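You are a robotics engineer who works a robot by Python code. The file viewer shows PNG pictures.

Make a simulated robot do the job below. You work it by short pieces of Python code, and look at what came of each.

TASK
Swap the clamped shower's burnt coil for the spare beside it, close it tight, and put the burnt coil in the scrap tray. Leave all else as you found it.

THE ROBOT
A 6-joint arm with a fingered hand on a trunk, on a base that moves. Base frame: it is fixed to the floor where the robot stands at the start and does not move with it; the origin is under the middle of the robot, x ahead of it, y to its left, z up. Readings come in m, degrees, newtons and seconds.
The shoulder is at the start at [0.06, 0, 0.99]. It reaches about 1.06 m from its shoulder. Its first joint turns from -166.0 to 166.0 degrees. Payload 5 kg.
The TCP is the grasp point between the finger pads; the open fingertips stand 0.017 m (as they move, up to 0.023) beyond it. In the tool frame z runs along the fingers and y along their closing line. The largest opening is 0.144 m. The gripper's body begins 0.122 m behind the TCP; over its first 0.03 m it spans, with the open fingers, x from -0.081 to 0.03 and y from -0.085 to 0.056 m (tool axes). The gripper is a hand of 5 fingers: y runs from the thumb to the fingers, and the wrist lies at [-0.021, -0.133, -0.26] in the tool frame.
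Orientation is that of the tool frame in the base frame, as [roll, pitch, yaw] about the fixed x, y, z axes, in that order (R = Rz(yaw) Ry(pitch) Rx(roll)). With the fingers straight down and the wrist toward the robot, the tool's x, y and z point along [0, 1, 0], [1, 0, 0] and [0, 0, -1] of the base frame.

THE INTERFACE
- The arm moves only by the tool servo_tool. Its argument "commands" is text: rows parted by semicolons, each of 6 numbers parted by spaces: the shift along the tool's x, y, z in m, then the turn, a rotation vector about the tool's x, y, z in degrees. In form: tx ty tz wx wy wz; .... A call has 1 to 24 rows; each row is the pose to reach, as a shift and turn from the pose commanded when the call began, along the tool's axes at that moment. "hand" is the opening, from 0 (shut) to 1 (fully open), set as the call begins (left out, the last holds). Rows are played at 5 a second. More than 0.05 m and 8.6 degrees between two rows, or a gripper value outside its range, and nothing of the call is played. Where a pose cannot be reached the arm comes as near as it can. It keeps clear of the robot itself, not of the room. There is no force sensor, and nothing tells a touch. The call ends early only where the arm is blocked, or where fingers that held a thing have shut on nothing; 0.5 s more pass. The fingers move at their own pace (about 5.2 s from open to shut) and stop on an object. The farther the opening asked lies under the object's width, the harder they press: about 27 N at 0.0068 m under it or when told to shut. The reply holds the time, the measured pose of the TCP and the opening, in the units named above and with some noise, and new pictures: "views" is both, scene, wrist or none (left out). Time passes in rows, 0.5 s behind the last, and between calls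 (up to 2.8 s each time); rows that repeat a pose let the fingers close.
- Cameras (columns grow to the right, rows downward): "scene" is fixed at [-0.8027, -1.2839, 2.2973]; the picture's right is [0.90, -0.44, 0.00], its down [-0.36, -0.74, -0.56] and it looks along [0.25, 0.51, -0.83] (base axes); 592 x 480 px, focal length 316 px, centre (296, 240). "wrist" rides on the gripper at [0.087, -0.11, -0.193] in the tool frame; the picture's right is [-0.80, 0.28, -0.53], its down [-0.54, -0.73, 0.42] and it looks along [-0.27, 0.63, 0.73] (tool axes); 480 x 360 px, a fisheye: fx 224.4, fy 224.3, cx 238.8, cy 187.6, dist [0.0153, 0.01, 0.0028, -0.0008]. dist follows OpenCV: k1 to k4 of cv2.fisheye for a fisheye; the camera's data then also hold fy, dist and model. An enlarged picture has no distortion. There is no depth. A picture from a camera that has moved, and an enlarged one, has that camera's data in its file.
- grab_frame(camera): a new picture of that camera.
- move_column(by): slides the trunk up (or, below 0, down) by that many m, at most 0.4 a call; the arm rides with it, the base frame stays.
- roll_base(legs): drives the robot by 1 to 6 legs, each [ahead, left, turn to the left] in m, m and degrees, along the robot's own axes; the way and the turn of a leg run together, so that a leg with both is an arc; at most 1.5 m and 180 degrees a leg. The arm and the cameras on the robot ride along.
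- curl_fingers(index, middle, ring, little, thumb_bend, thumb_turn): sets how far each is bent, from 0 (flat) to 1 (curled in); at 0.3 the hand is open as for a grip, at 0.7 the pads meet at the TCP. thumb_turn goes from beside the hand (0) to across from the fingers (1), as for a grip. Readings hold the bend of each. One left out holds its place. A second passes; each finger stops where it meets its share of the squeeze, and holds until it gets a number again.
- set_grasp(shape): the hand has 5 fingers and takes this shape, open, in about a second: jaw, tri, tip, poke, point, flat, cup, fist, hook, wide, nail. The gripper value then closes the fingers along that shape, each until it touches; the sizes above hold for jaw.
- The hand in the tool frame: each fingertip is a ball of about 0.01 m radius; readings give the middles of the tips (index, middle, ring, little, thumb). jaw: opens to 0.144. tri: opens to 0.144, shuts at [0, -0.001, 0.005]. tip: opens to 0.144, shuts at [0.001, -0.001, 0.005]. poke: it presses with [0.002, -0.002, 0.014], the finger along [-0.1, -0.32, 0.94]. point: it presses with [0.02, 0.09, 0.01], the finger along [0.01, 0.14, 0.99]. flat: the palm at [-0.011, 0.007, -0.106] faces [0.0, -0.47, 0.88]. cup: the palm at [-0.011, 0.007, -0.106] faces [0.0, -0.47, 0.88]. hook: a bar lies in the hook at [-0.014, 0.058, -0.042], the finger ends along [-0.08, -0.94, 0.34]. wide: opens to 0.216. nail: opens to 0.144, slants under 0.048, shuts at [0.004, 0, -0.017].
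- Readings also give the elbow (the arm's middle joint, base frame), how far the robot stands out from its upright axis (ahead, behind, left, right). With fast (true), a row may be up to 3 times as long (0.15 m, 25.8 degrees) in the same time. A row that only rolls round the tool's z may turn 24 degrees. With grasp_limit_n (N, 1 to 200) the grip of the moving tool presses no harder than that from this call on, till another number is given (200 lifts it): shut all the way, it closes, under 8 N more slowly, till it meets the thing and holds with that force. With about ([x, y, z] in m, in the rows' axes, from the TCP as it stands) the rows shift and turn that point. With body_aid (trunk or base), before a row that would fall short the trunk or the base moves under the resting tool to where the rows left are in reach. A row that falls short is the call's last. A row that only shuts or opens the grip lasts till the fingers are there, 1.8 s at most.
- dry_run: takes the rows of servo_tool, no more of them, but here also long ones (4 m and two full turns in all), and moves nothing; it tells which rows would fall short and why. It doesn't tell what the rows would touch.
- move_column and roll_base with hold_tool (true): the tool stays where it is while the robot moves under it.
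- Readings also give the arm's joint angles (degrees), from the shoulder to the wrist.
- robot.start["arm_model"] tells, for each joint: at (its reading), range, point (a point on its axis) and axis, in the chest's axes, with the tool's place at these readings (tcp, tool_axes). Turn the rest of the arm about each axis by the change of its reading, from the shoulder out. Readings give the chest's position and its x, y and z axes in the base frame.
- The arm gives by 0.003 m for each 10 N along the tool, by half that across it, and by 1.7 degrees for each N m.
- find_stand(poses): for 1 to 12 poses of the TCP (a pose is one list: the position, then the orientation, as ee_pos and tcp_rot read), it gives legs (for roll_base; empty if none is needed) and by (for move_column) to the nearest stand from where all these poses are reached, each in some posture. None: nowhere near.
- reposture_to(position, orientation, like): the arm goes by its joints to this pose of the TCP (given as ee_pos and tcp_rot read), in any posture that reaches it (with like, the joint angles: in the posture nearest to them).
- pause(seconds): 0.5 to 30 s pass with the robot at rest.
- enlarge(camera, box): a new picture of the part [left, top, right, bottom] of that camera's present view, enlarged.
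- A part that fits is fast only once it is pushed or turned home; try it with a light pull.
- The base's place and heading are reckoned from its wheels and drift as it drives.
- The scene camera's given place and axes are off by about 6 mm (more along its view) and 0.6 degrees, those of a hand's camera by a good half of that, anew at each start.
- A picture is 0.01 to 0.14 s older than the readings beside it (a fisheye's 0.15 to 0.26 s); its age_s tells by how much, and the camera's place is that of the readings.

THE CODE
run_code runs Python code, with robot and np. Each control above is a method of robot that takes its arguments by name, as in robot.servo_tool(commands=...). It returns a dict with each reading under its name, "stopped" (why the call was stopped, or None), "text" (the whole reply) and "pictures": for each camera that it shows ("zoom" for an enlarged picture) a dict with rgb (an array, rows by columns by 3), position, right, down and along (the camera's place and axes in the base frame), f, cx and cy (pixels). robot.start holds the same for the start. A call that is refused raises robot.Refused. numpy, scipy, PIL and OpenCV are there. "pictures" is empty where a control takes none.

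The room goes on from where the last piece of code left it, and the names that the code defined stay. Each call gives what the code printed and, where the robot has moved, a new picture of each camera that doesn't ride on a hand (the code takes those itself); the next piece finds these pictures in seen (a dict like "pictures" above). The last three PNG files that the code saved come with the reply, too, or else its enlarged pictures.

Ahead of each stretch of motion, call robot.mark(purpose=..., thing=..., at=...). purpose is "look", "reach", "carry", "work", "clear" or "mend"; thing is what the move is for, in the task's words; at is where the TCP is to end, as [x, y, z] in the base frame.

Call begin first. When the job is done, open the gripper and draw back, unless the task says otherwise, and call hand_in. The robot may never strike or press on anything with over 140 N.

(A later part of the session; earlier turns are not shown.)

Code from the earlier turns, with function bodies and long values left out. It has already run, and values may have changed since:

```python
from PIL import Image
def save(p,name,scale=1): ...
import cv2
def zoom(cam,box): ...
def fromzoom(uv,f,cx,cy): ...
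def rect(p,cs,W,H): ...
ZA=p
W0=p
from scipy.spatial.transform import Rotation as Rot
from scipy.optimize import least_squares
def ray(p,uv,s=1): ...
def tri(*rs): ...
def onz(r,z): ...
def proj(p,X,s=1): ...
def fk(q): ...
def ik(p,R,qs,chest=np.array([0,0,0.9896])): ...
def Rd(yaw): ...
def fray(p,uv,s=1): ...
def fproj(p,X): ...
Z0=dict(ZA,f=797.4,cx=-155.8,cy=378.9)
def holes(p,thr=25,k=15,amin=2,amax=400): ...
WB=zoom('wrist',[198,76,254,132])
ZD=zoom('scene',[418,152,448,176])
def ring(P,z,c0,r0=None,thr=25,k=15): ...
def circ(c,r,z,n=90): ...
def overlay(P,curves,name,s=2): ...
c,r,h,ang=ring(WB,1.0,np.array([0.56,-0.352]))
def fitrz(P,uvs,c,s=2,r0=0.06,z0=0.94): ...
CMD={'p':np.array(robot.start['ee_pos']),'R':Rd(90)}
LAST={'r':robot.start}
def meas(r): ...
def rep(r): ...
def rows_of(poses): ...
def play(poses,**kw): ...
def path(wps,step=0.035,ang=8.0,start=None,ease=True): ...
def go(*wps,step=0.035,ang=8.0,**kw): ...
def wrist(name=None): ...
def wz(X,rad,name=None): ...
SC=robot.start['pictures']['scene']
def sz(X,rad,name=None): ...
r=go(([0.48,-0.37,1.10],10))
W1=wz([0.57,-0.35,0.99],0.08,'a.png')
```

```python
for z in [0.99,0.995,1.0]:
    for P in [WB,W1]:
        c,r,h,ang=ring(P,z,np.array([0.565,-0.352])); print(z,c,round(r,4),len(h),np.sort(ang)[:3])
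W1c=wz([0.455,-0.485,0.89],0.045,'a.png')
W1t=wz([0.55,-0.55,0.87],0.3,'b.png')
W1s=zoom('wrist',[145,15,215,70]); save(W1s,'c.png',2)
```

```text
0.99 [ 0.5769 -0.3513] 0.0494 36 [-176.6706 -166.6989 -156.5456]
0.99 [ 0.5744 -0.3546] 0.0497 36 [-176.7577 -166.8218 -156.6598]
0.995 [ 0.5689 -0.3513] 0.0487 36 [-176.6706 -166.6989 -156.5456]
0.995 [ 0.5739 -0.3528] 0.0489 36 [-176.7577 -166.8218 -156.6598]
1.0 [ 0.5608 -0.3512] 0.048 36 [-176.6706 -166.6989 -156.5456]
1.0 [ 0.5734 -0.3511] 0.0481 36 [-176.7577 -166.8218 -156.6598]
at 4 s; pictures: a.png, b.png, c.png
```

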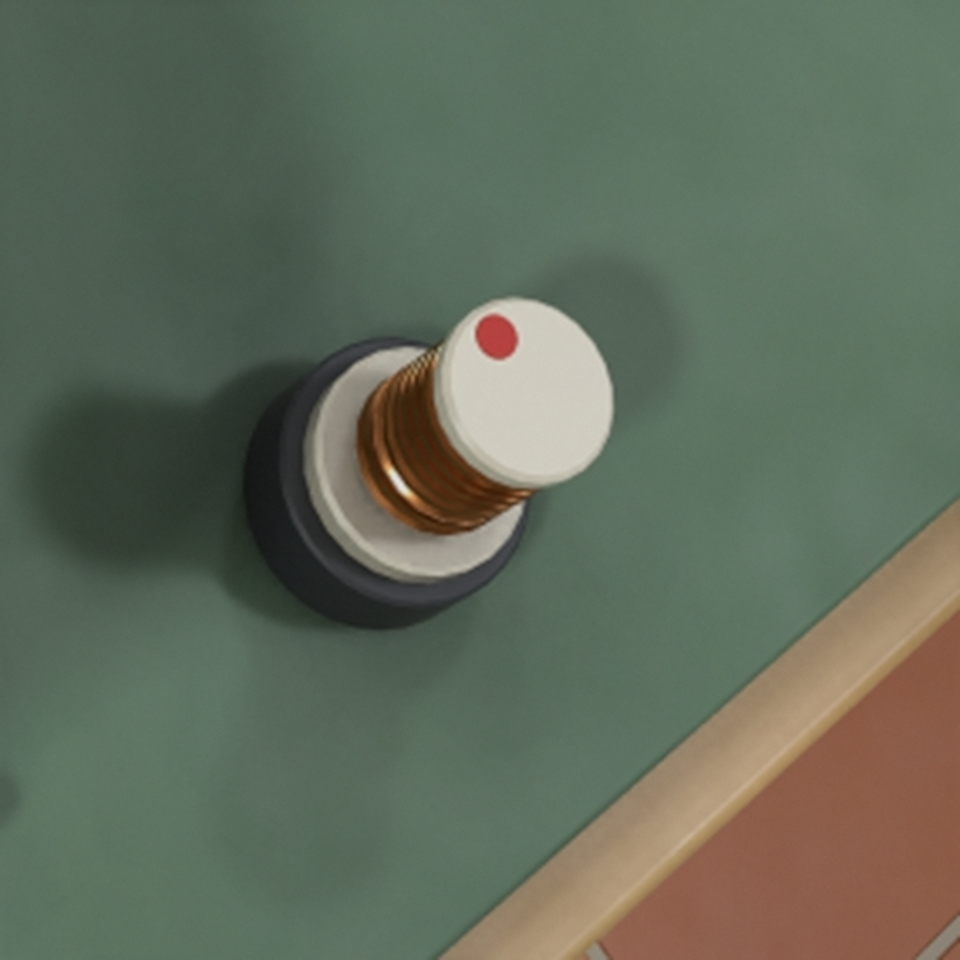

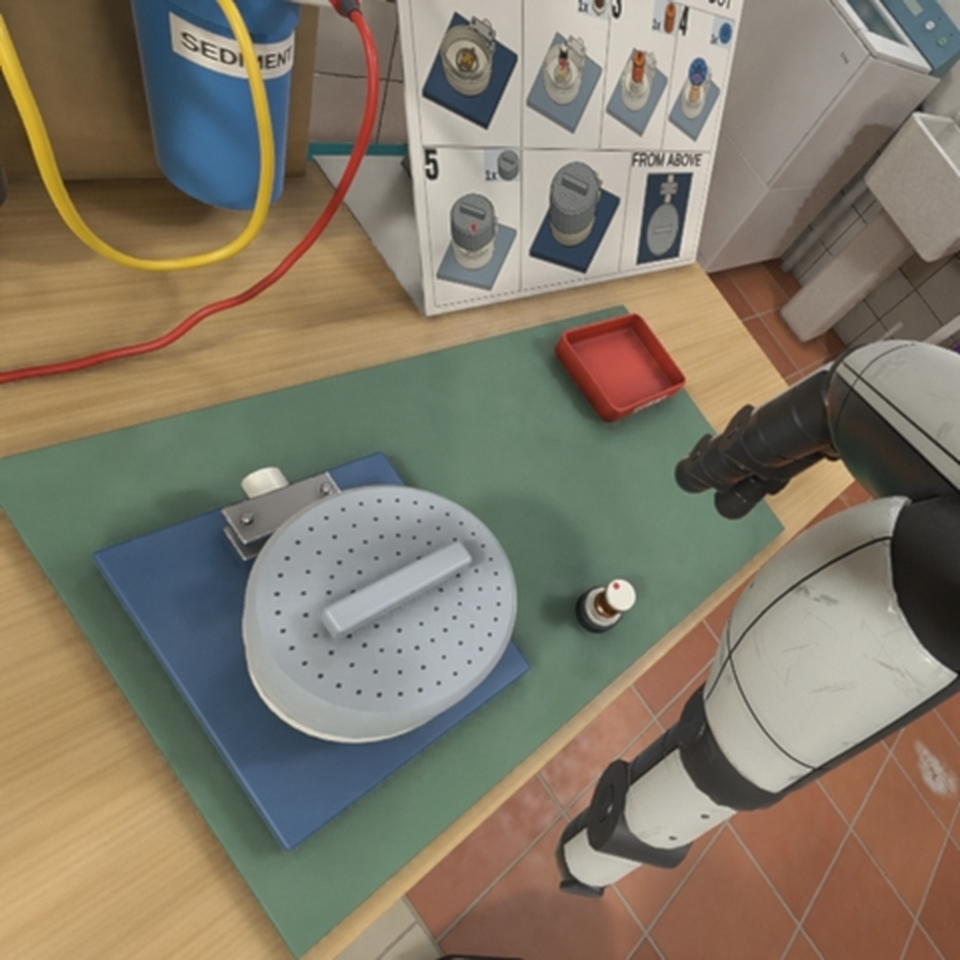

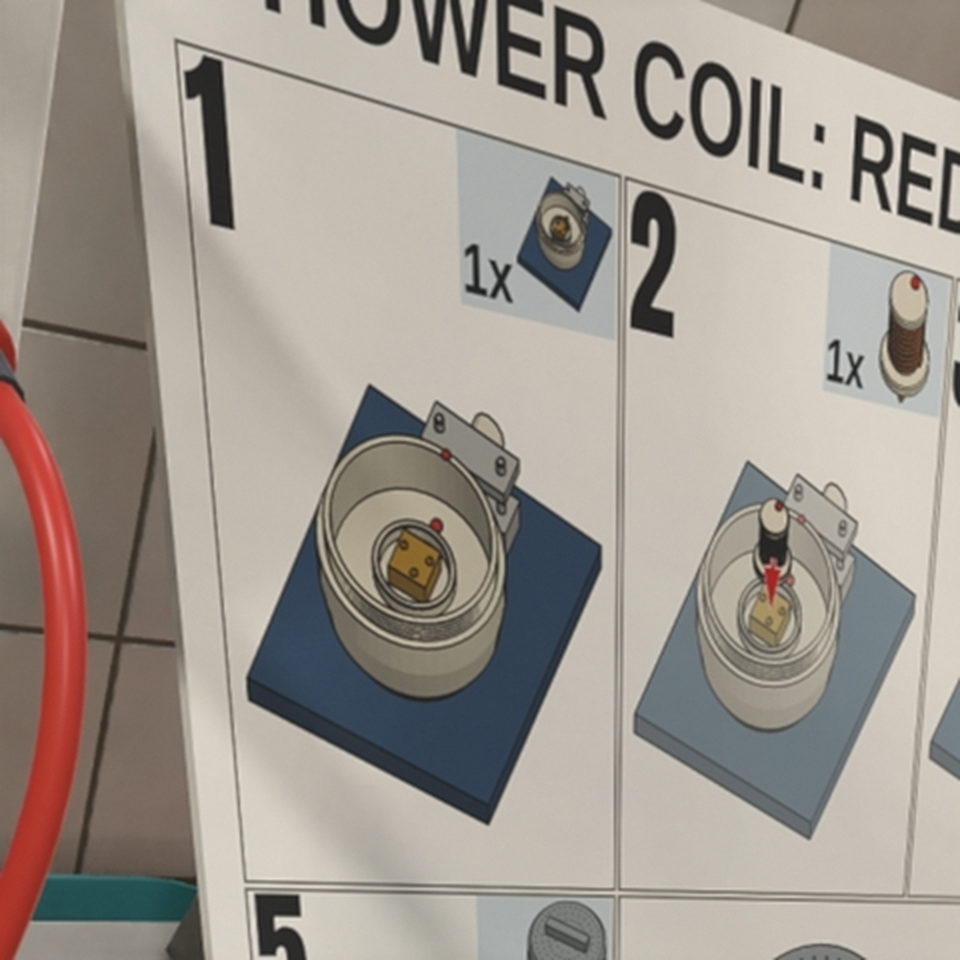

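```python
q=np.array(LAST['r']['joint angles'])
for yaw in [-30,-50,-60,-70,0,60,120,150,160,165]:
    q,e=ik(np.array([0.574,-0.354,0.97]),Rd(yaw),q); print(yaw,q.round(0),round(e,4))
R1=LAST['r']
r=go(([0.574,-0.354,1.035],-55))
print(r['text'])
wrist('w.png'); W2=wz([0.574,-0.354,0.99],0.08,'a.png'); R2=r
for z in [0.988,0.991,0.994]:
    for P in [WB,W1,W2]:
        c,rr,h,ang=ring(P,z,np.array([0.574,-0.352])); print(z,c,round(rr,4),len(h),np.sort(ang)[:3])
```

```text
-30 [ 22.  27.   0.  76. -68. 101.  73.] 0.0
-50 [ 23.  36.   0.  62. -75. 123.  75.] 0.0
-60 [ 24.  41.   0.  54. -81. 135.  73.] 0.0
-70 [ 25.  46.   0.  46. -89. 150.  68.] 0.0
0 [ 24.  16.   0.  91. -59.  72.  62.] 0.0
60 [ 38.   9.   0. 101.  -1.  39. -24.] 0.0
120 [  47.   26.    0.   77.   14.   85. -113.] 0.0
150 [  46.   40.    0.   56.   -3.  116. -145.] 0.0
160 [  45.   45.    0.   48.  -12.  128. -158.] 0.0
165 [  44.   48.    0.   43.  -17.  135. -165.] 0.0
t 6.5 pos [ 0.5739 -0.3535  1.035 ] rot [-179.9, -0.1, -55.2] w 0.1433 | err mm [-0.1  0.5  0. ] deg [-0.02 -0.14 -0.2 ] stopped None
clock: 6.5
ee_pos: [0.5739, -0.3535, 1.035]
tcp_rot: [-179.9, -0.1, -55.2]
gripper_width: 0.1433
shape: tri
bend: [0.3, 0.3, 0.95, 0.96, 0.3, 0.97]
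fingertips: [[0.0127, 0.0808, 0.0046], [-0.0135, 0.0822, 0.0063], [-0.0363, -0.0096, -0.0784], [-0.0524, -0.0113, -0.0869], [0.0, -0.084, 0.0025]]
joint angles: [23.1, 38.9, 0.0, 48.7, -89.3, 143.2, 59.0]
elbow: [0.2935, -0.0995, 1.2404]
joints allow a turn about the tool's z of: [10.0, -210.0]
trunk travel left (down, up): [-0.399, 0.191]
robot x, y, heading: [-0.003, 0.0054, 0.2]
stands out: [0.741, 0.319, 0.319, 0.426]
chest position: [0.0007, -0.0003, 0.9887]
chest axes: [[1.0, 0.0, -0.0012], [0.0, 1.0, 0.0005], [0.0012, -0.0005, 1.0]]
0.988 [ 0.5801 -0.3513] 0.0497 36 [-176.6706 -166.6989 -156.5456]
0.988 [ 0.5746 -0.3553] 0.05 36 [-176.7577 -166.8218 -156.6598]
0.988 [ 0.5722 -0.3539] 0.0497 27 [-177.5971 -167.6254 -157.4385]
0.991 [ 0.5753 -0.3513] 0.0493 36 [-176.6706 -166.6989 -156.5456]
0.991 [ 0.5743 -0.3542] 0.0496 36 [-176.7577 -166.8218 -156.6598]
0.991 [ 0.5739 -0.354 ] 0.0491 27 [-177.5971 -167.6254 -157.4385]
0.994 [ 0.5705 -0.3513] 0.0488 36 [-176.6706 -166.6989 -156.5456]
0.994 [ 0.574  -0.3532] 0.0491 36 [-176.7577 -166.8218 -156.6598]
0.994 [ 0.5757 -0.3541] 0.0485 27 [-177.5971 -167.6254 -157.4385]
at 6 s; pictures: scene, w.png, a.png
```

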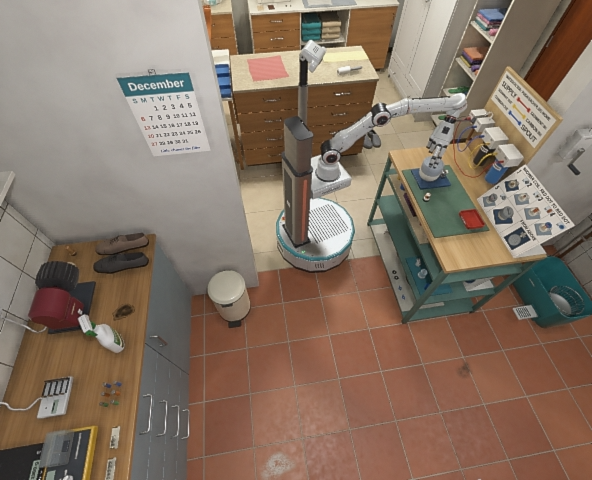

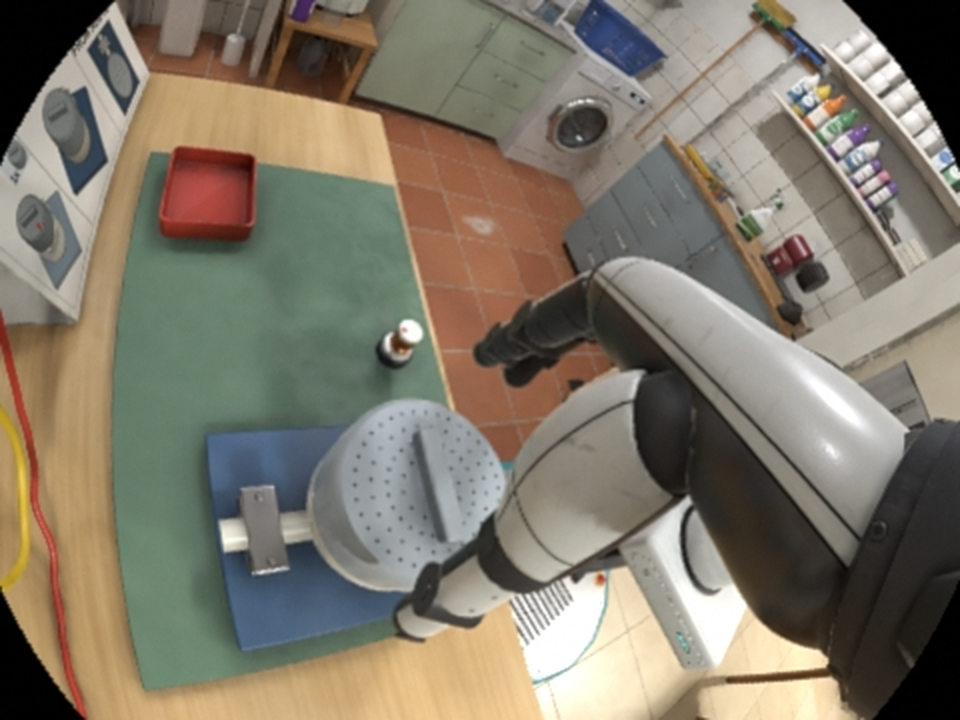

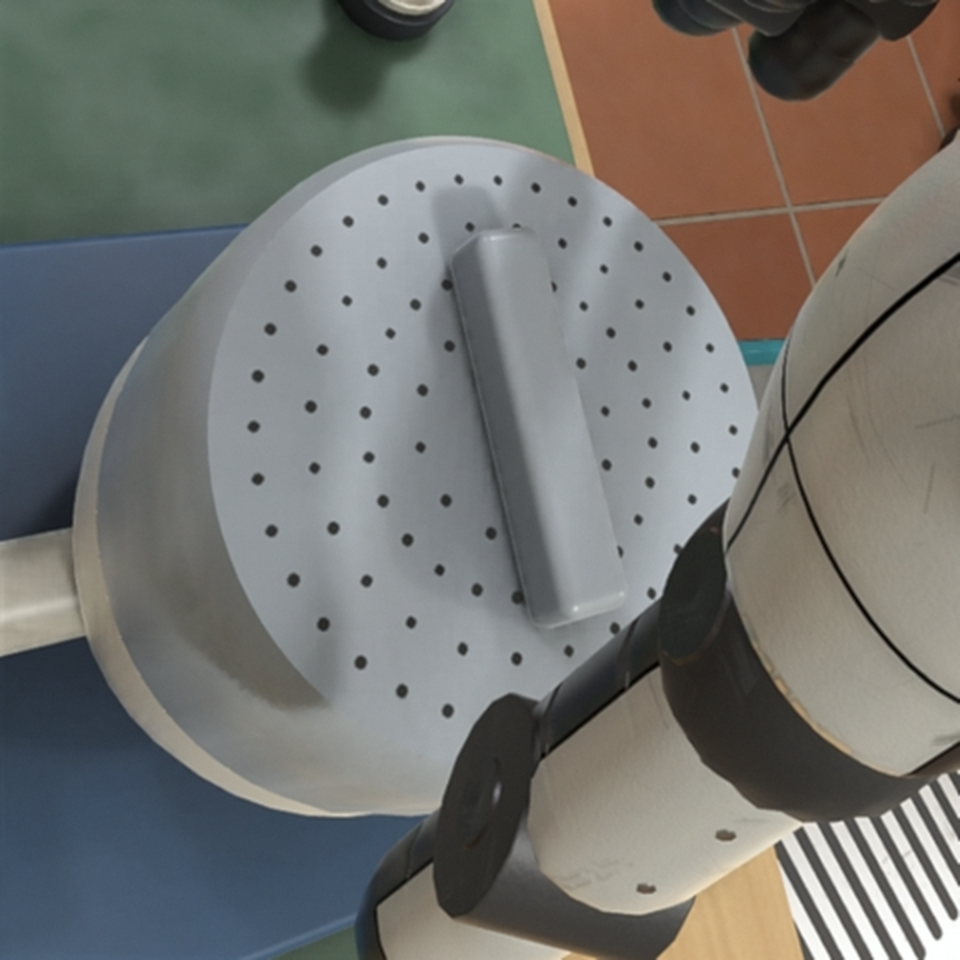

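```python
def tool2w(x,r=None):
    p,R=meas(r or LAST['r']); return p+np.asarray(x)@R.T
S=sz([0.574,-0.354,1.05],0.13)
overlay(S,[tool2w(np.array(LAST['r']['fingertips'])),circ([0.574,-0.354],0.0493,0.991,37),tool2w(np.array([[-0.037,0.02,z] for z in np.arange(-0.04,0.001,0.01)]))],'a.png')
W2c=wz([0.455,-0.485,0.89],0.045,'b.png')
print(fitrz(W2,[(100,520),(108,430),(112,600),(160,690),(230,765),(320,810)],np.array([0.5739,-0.354])))
```

```text
(array([0.0624, 0.9439]), array([ 0.0001, -0.0001,  0.0004, -0.0004, -0.0001,  0.0001]))
at 6 s; pictures: a.png, b.png
```

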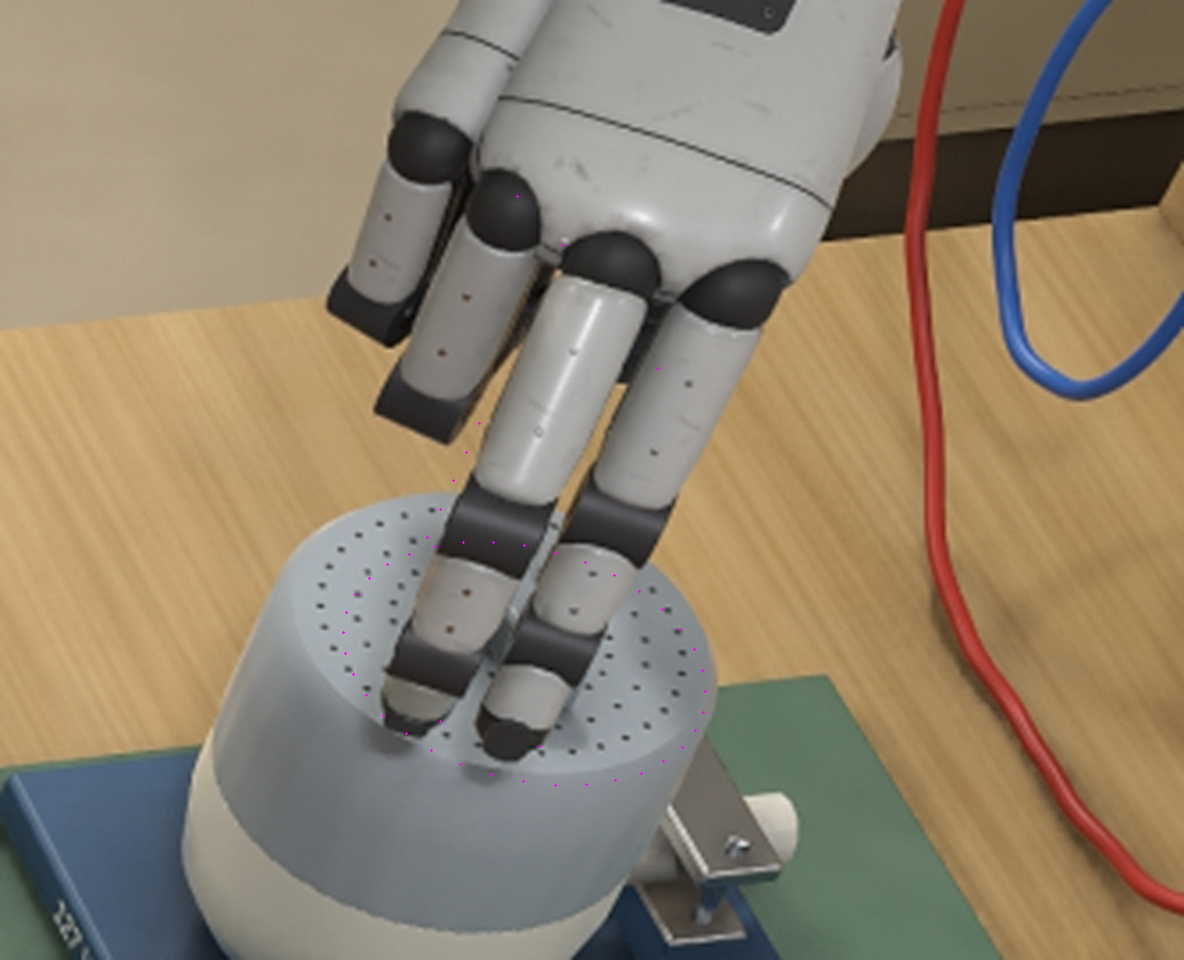

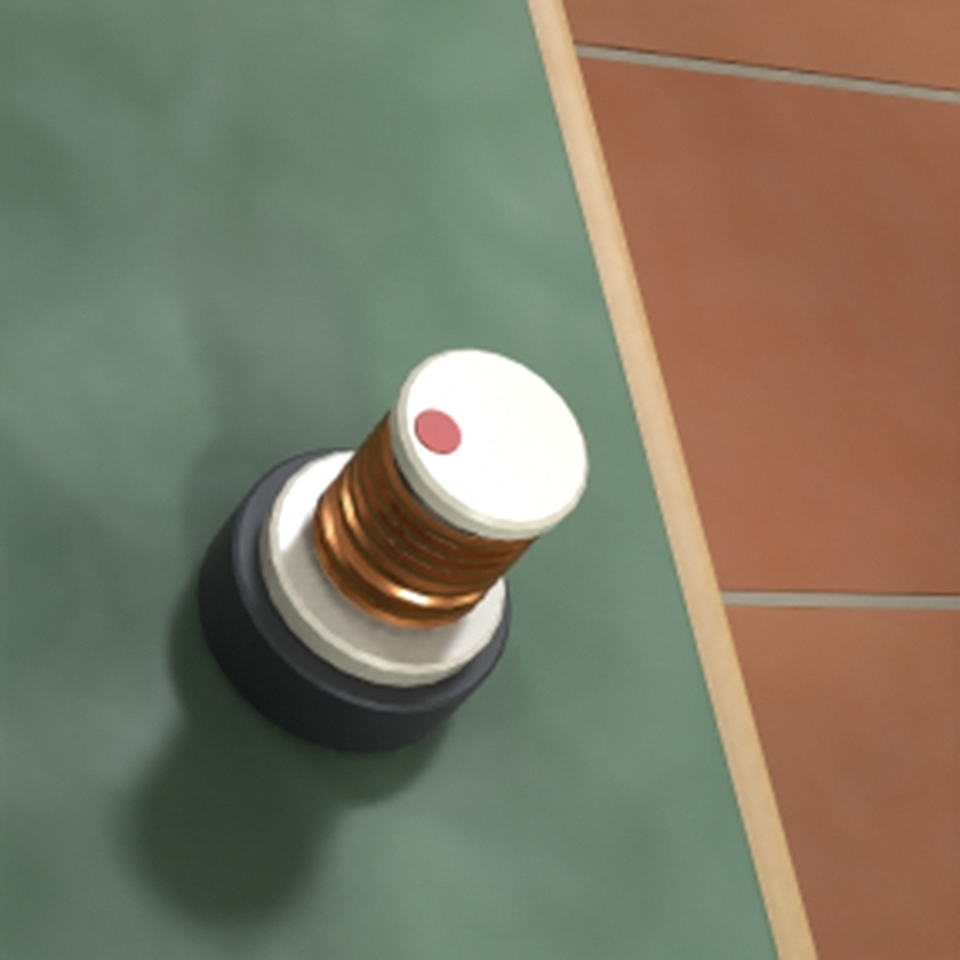

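```python
C=np.array([0.574,-0.354])
def hold(n=1): return [(CMD['p'].copy(),CMD['R'].copy())]*n
r=go(([C[0],C[1],0.976],-55),step=0.02)
W3=wz([*C,0.99],0.08); R3=r
r=play(hold(1),hand=0.72)
print(r['text'])
W4=wz([*C,0.99],0.08,'a.png'); sz([*C,0.99],0.13,'b.png')
for P in [W3,W4]:
    c,rr,h,ang=ring(P,0.991,C); print(c,round(rr,4),len(h),np.sort(ang)[:3])
```

```text
t 7.7 pos [ 0.5745 -0.3531  0.9751] rot [180.0, 0.0, -55.1] w 0.1433 | err mm [ 0.5  0.9 -0.9] deg [ 0.   0.  -0.1] stopped None
t 9.2 pos [ 0.5734 -0.3518  0.9764] rot [-179.9, 0.0, -55.0] w 0.1195 | err mm [-0.6  2.2  0.4] deg [ 0.06 -0.08  0.  ] stopped None
clock: 9.2
ee_pos: [0.5734, -0.3518, 0.9764]
tcp_rot: [-179.9, 0.0, -55.0]
gripper_width: 0.1195
shape: tri
bend: [0.38, 0.38, 0.99, 1.0, 0.37, 0.98]
fingertips: [[0.0123, 0.0665, 0.0072], [-0.0133, 0.067, 0.0057], [-0.035, -0.0095, -0.0882], [-0.0527, -0.0089, -0.0959], [0.0012, -0.0684, 0.0051]]
joint angles: [23.0, 38.3, 0.0, 58.1, -78.3, 129.6, 73.3]
elbow: [0.2896, -0.0979, 1.2458]
joints allow a turn about the tool's z of: [20.0, -220.0]
trunk travel left (down, up): [-0.399, 0.191]
robot x, y, heading: [-0.003, 0.0054, 0.2]
stands out: [0.744, 0.319, 0.319, 0.421]
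chest position: [0.0011, -0.0002, 0.9887]
chest axes: [[1.0, 0.0001, -0.0016], [-0.0001, 1.0, 0.0004], [0.0016, -0.0004, 1.0]]
[ 0.5736 -0.3539] 0.0494 22 [-175.9954 -166.7589 -156.5277]
[ 0.5726 -0.3554] 0.0494 22 [-176.7148 -166.7608 -156.4411]
at 9 s; pictures: scene, a.png, b.png
```

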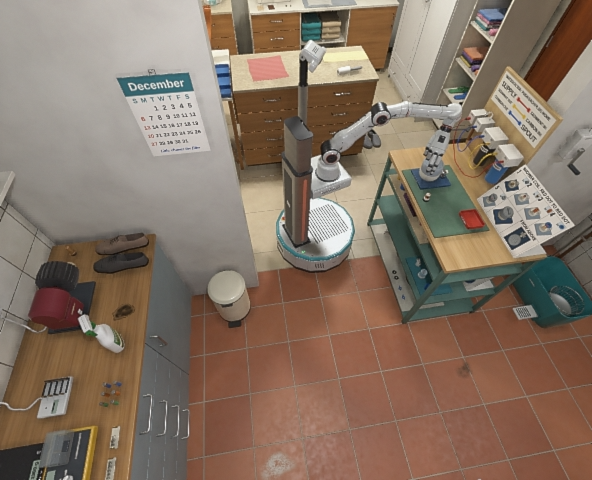

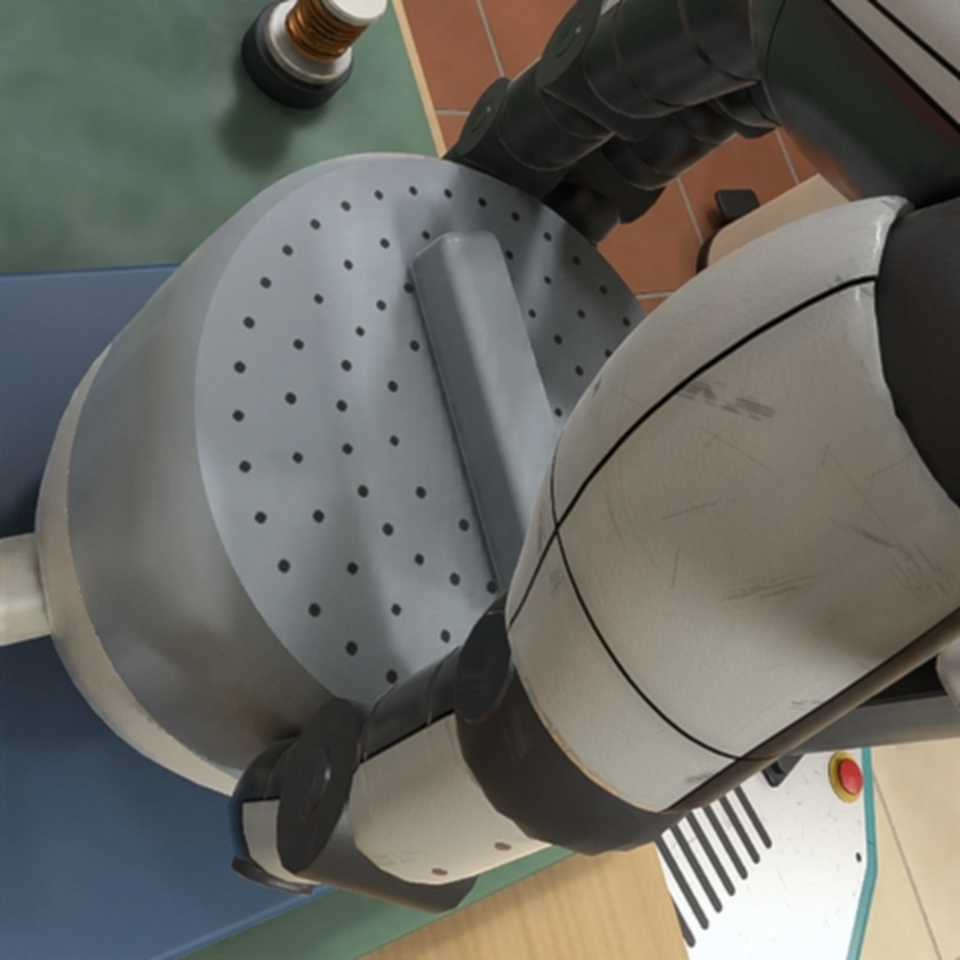

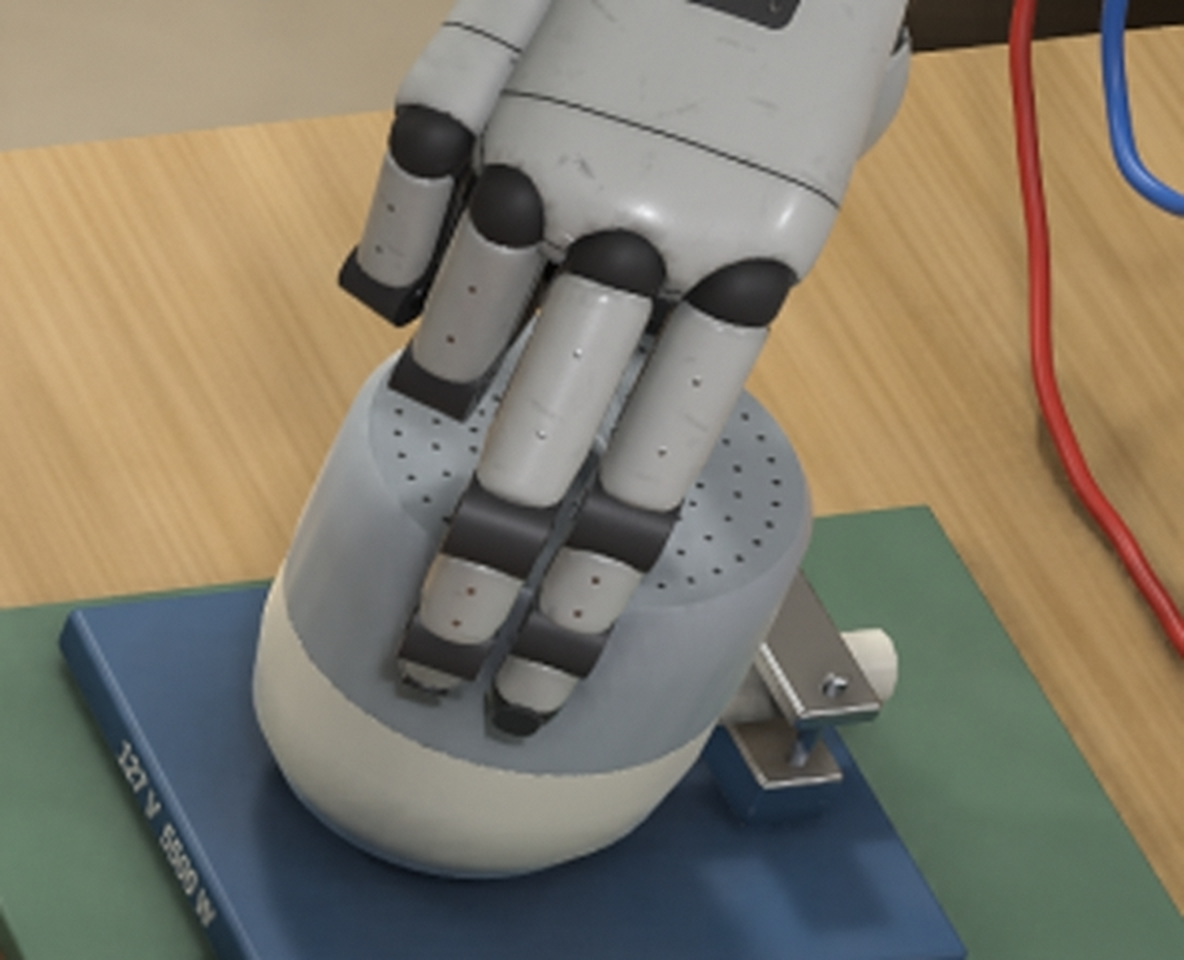

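```python
def turn(c,y0,y1,z0,z1,ang=8.0):
    n=int(np.ceil(abs(y1-y0)/ang))
    return [(np.array([c[0],c[1],z0+(z1-z0)*k/n]),Rd(y0+(y1-y0)*k/n)) for k in range(1,n+1)]
def cappose(P,zg=0.991,c0=None,rad=0.0494):
    c,rr,h,ang=ring(P,zg,C if c0 is None else c0)
    ph=np.degrees(np.angle(np.exp(1j*np.radians(ang*36)).mean()))/36
    k=np.round((ang-ph)/10)
    def f(x):
        a=np.radians(k*10+x[5]); X=np.c_[rad*np.cos(a),rad*np.sin(a),0*a]@Rot.from_rotvec(np.radians([x[3],x[4],0])).as_matrix().T+x[:3]
        return (proj(P,X)-h).ravel()
    o=least_squares(f,[c[0],c[1],zg,0,0,ph],x_scale=[.001,.001,.001,1,1,1],loss='soft_l1',f_scale=0.3)
    return o.x,len(h),round(float(np.median(abs(o.fun))),2)
for P in [WB,W1,W2,W3,W4]: print(cappose(P))
robot.mark(purpose='work',thing='shower cap',at=[*C,0.978])
r=play(turn(C,-55,-15,0.976,0.9765,5))
print(r['fingertips'])
W5=wz([*C,0.99],0.08,'a.png'); sz([*C,0.99],0.13,'b.png'); print(cappose(W5))
```

```text
(array([ 0.576 , -0.3513,  0.9905,  0.1683,  0.0682,  3.3424]), 36, 0.07)
(array([ 0.5742, -0.3539,  0.9919,  0.0161, -0.2524,  3.3469]), 36, 0.06)
(array([ 0.5734, -0.3539,  0.9902,  0.0468, -0.3337,  2.5025]), 27, 0.09)
(array([ 0.5736, -0.3539,  0.9909, -0.3428, -0.0997,  3.3732]), 22, 0.08)
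(array([ 0.5725, -0.3554,  0.9908, -0.3124, -0.0793,  3.3433]), 22, 0.08)
t 11.2 pos [ 0.5734 -0.3523  0.9766] rot [180.0, 0.2, -15.1] w 0.1185 | err mm [-0.6  1.7  0.1] deg [ 0.05  0.19 -0.1 ] stopped None
[[0.0132, 0.0676, 0.006], [-0.0123, 0.0671, 0.005], [-0.0351, -0.0061, -0.093], [-0.0526, -0.0077, -0.1001], [-0.0006, -0.0696, 0.0055]]
(array([ 0.5751, -0.3549,  0.9913, -0.1071, -0.3904,  4.5466]), 19, 0.07)
at 11 s; pictures: scene, a.png, b.png
```

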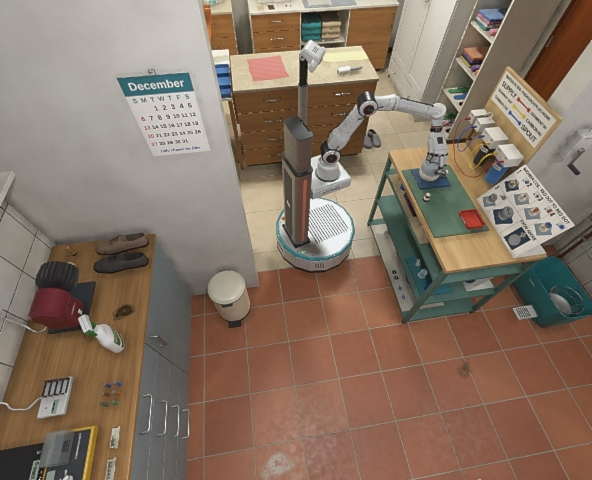

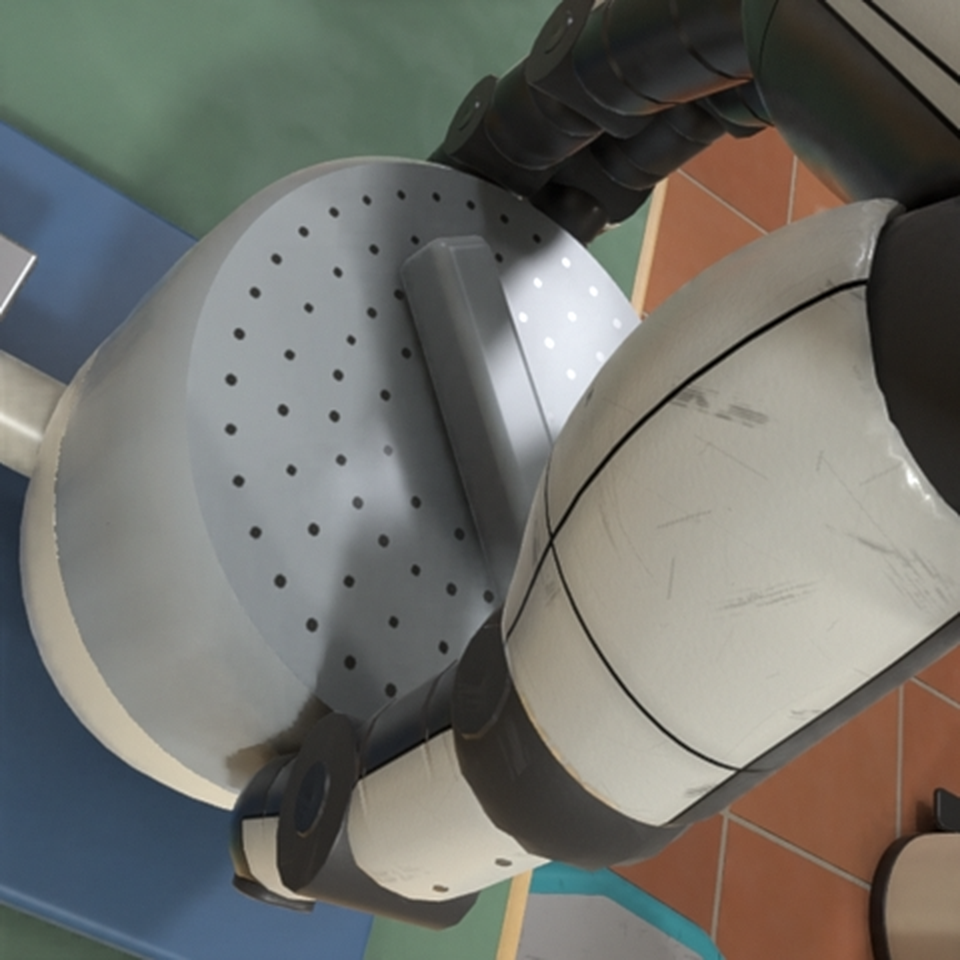

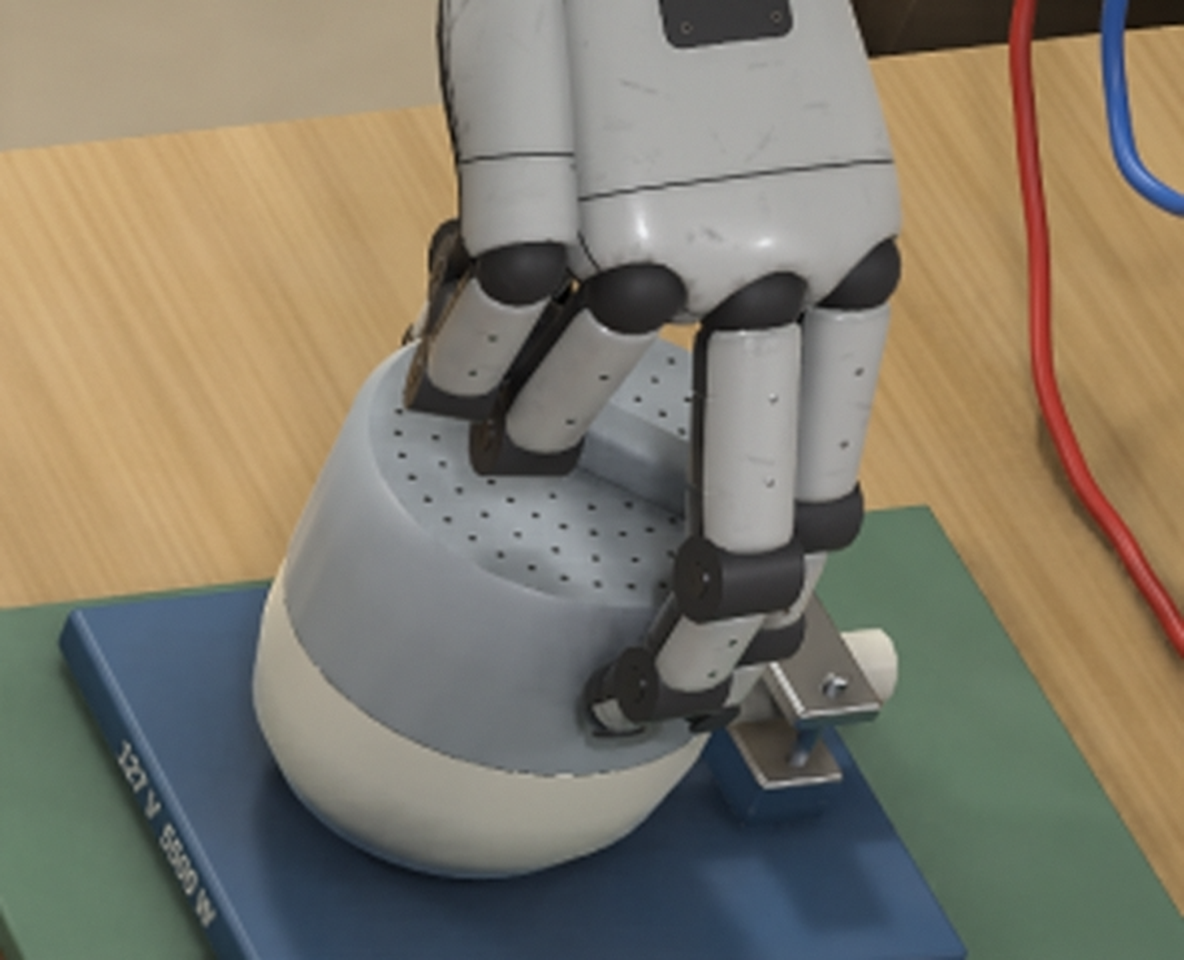

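```python
R5=r
r=play(turn(C,-15,155,0.9765,0.9787,8))
print(r['text']); R6=r
W6=wz([*C,0.99],0.08,'a.png'); sz([*C,0.97],0.11,'b.png'); print(cappose(W6,0.993))
```

```text
t 16.7 pos [ 0.5742 -0.3531  0.977 ] rot [179.8, -0.1, 154.8] w 0.121 | err mm [ 0.2  0.9 -1.7] deg [ 0.22  0.01 -0.2 ] stopped None
clock: 16.7
ee_pos: [0.5742, -0.3531, 0.977]
tcp_rot: [179.8, -0.1, 154.8]
gripper_width: 0.121
shape: tri
bend: [0.38, 0.38, 1.0, 1.0, 0.36, 0.99]
fingertips: [[0.0121, 0.0667, 0.0073], [-0.013, 0.0673, 0.0059], [-0.0351, -0.0061, -0.093], [-0.0526, -0.0077, -0.1001], [-0.0003, -0.0681, 0.0048]]
joint angles: [45.5, 41.8, 0.0, 52.0, -7.5, 122.7, -151.2]
elbow: [0.2479, -0.1885, 1.2291]
joints allow a turn about the tool's z of: [230.0, -10.0]
trunk travel left (down, up): [-0.399, 0.191]
robot x, y, heading: [-0.003, 0.0054, 0.2]
stands out: [0.668, 0.319, 0.319, 0.55]
chest position: [0.0021, -0.002, 0.9904]
chest axes: [[1.0, 0.0, -0.0014], [0.0, 1.0, 0.0012], [0.0014, -0.0012, 1.0]]
(array([ 0.5746, -0.3521,  0.9932, -0.0119,  0.2528,  3.4694]), 21, 0.07)
at 17 s; pictures: scene, a.png, b.png
```

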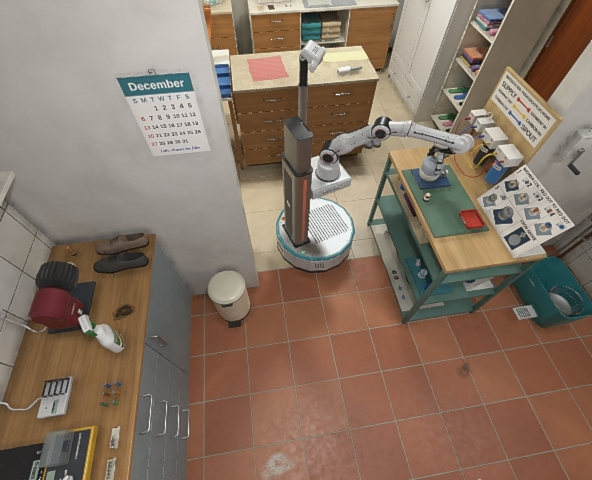

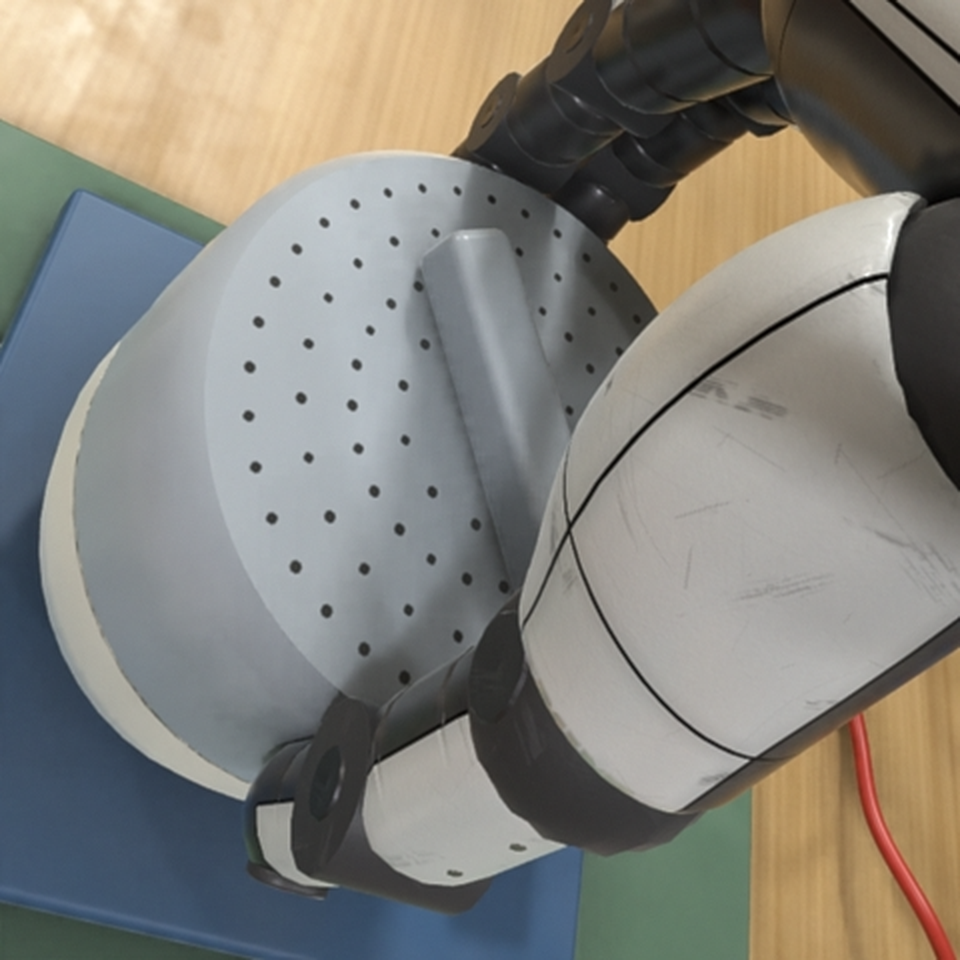

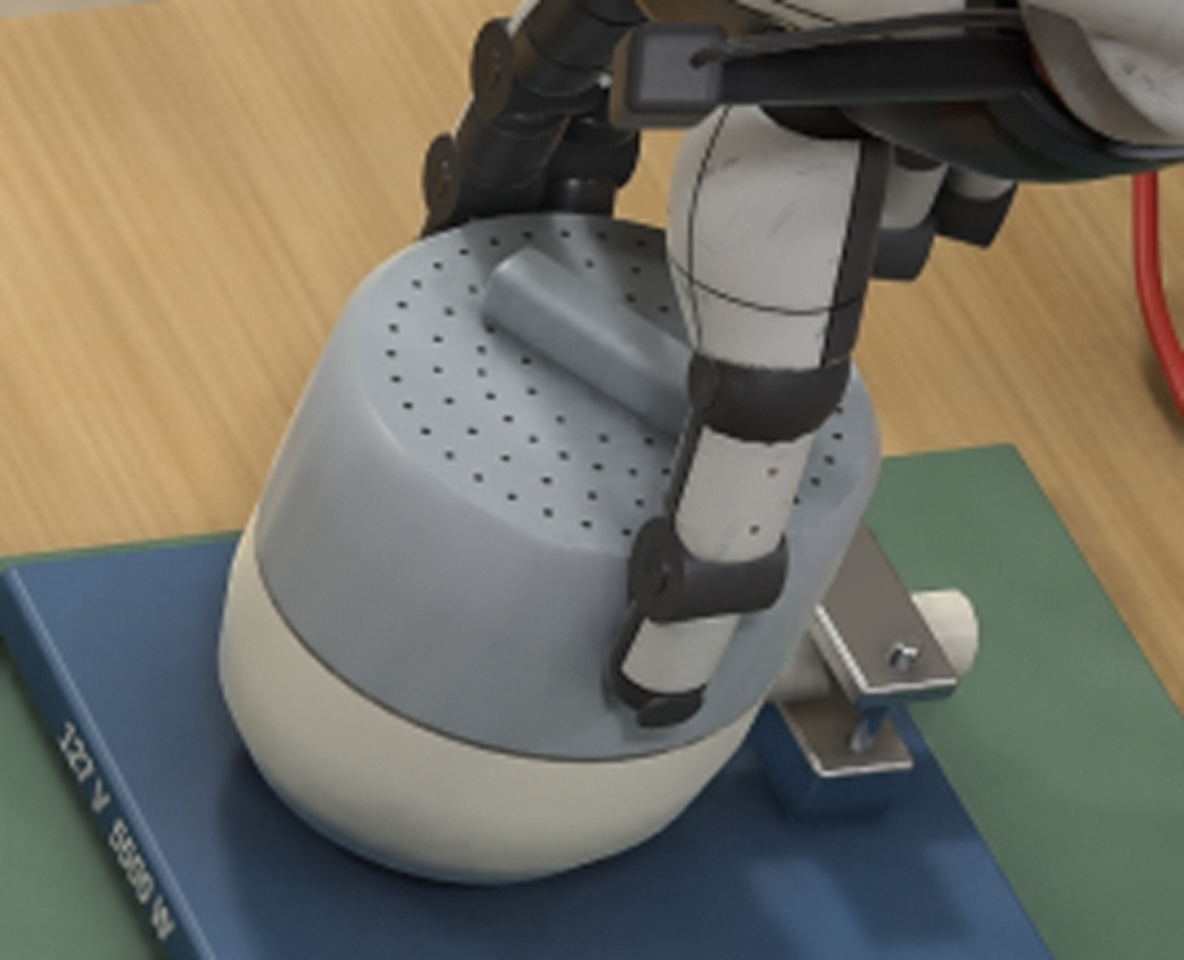

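```python
for i in range(5):
    w=wrist(); print(w['position'],w['along'],w['right'])
r=robot.grab_frame(camera='wrist'); print(r.keys())
def scap(zg=0.993,c0=None):
    c0=C if c0 is None else c0
    S=sz([c0[0],c0[1],zg],0.07); c,rr,h,ang=ring(S,zg,c0); return c,rr,len(h)
print(ring(ZD,0.993,C)[:2],scap())
r=go(([*C,0.9817],155),step=0.0015)
print(scap()); print(cappose(wz([*C,0.99],0.08),0.993))
```

```text
[ 0.4482 -0.4159  1.1719] [ 0.5097  0.4535 -0.7311] [ 0.8409 -0.0828  0.5348]
[ 0.4482 -0.4159  1.1719] [ 0.5097  0.4535 -0.7311] [ 0.8409 -0.0828  0.5348]
[ 0.4482 -0.4159  1.1719] [ 0.5097  0.4535 -0.7311] [ 0.8409 -0.0828  0.5348]
[ 0.4482 -0.4159  1.1719] [ 0.5097  0.4535 -0.7311] [ 0.8409 -0.0828  0.5348]
[ 0.4482 -0.4159  1.1719] [ 0.5097  0.4535 -0.7311] [ 0.8409 -0.0828  0.5348]
dict_keys(['stopped', 'text', 'taken', 'pictures'])
(array([ 0.5746, -0.3423]), np.float64(0.04960988903189488)) (array([ 0.5766, -0.3411]), np.float64(0.04973105788211325), 25)
t 17.3 pos [ 0.5743 -0.3531  0.9773] rot [179.7, 0.0, 154.9] w 0.121 | err mm [ 0.3  0.9 -4.4] deg [ 0.27 -0.13 -0.1 ] stopped None
(array([ 0.5767, -0.3411]), np.float64(0.049800466054530396), 25)
(array([ 0.5746, -0.3522,  0.9934, -0.0232,  0.2809,  3.4942]), 22, 0.08)
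at 17 s; pictures: scene, 062_zoom.png, 064_zoom.png, 066_zoom.png
```

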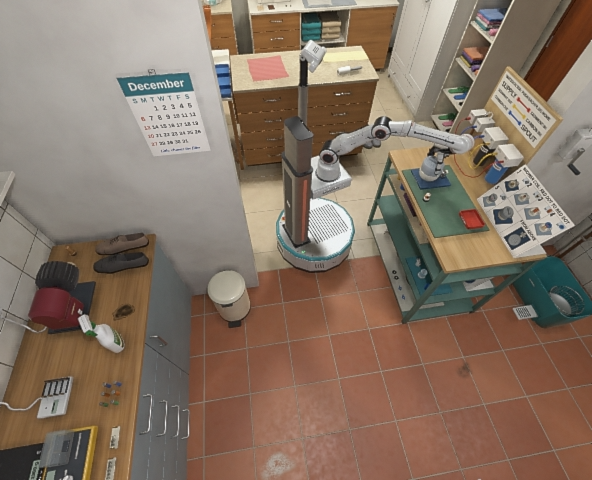

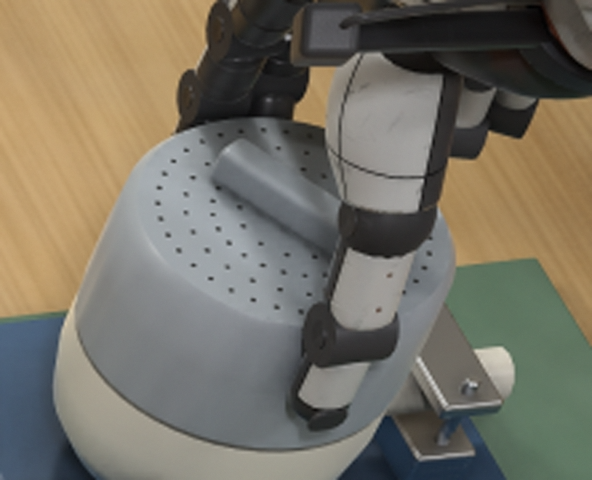

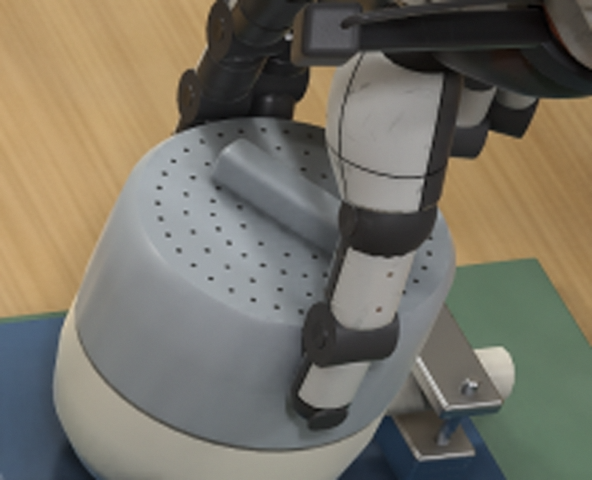

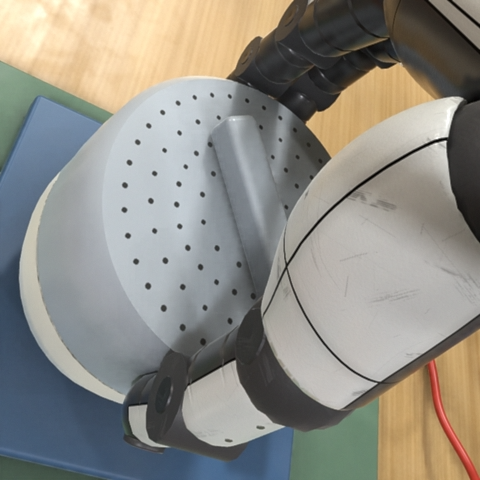

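```python
robot.mark(purpose='reach',thing='shower cap',at=[*C,0.978])
r=play(hold(1)+turn(C,155,147,0.9817,0.986)+turn(C,147,-47,0.986,0.986,15)+turn(C,-47,-55,0.986,0.978),hand=1.0)
print(r['fingertips'],scap())
r=play(hold(1),hand=0.72)
robot.mark(purpose='work',thing='shower cap',at=[*C,0.982])
r=play(turn(C,-55,50,0.978,0.981,8.2))
print(scap()); print(cappose(wz([*C,0.99],0.08,'a.png'),0.994))
```

```text
t 23.0 pos [ 0.5747 -0.3542  0.9782] rot [179.9, -0.2, -54.8] w 0.1383 | err mm [ 0.7 -0.2  0.2] deg [-0.22 -0.03  0.2 ] stopped None
[[0.0132, 0.0786, 0.0061], [-0.0123, 0.0817, 0.0052], [-0.0349, -0.0098, -0.0789], [-0.051, -0.0126, -0.088], [0.0002, -0.0839, 0.0023]] (array([ 0.5763, -0.3413]), np.float64(0.0494868077524443), 18)
t 24.3 pos [ 0.5736 -0.3532  0.9786] rot [179.6, 0.0, -54.8] w 0.1237 | err mm [-0.4  0.8  0.6] deg [-0.23  0.33  0.2 ] stopped None
t 27.3 pos [ 0.5743 -0.3533  0.9796] rot [179.4, 0.3, 49.9] w 0.1231 | err mm [ 0.3  0.7 -1.4] deg [-0.62 -0.27 -0.1 ] stopped None
(array([ 0.5774, -0.3405]), np.float64(0.04974032219876254), 27)
(array([ 0.5775, -0.3548,  0.9945,  0.1811, -0.3567, -1.5343]), 21, 0.1)
at 27 s; pictures: scene, a.png
```

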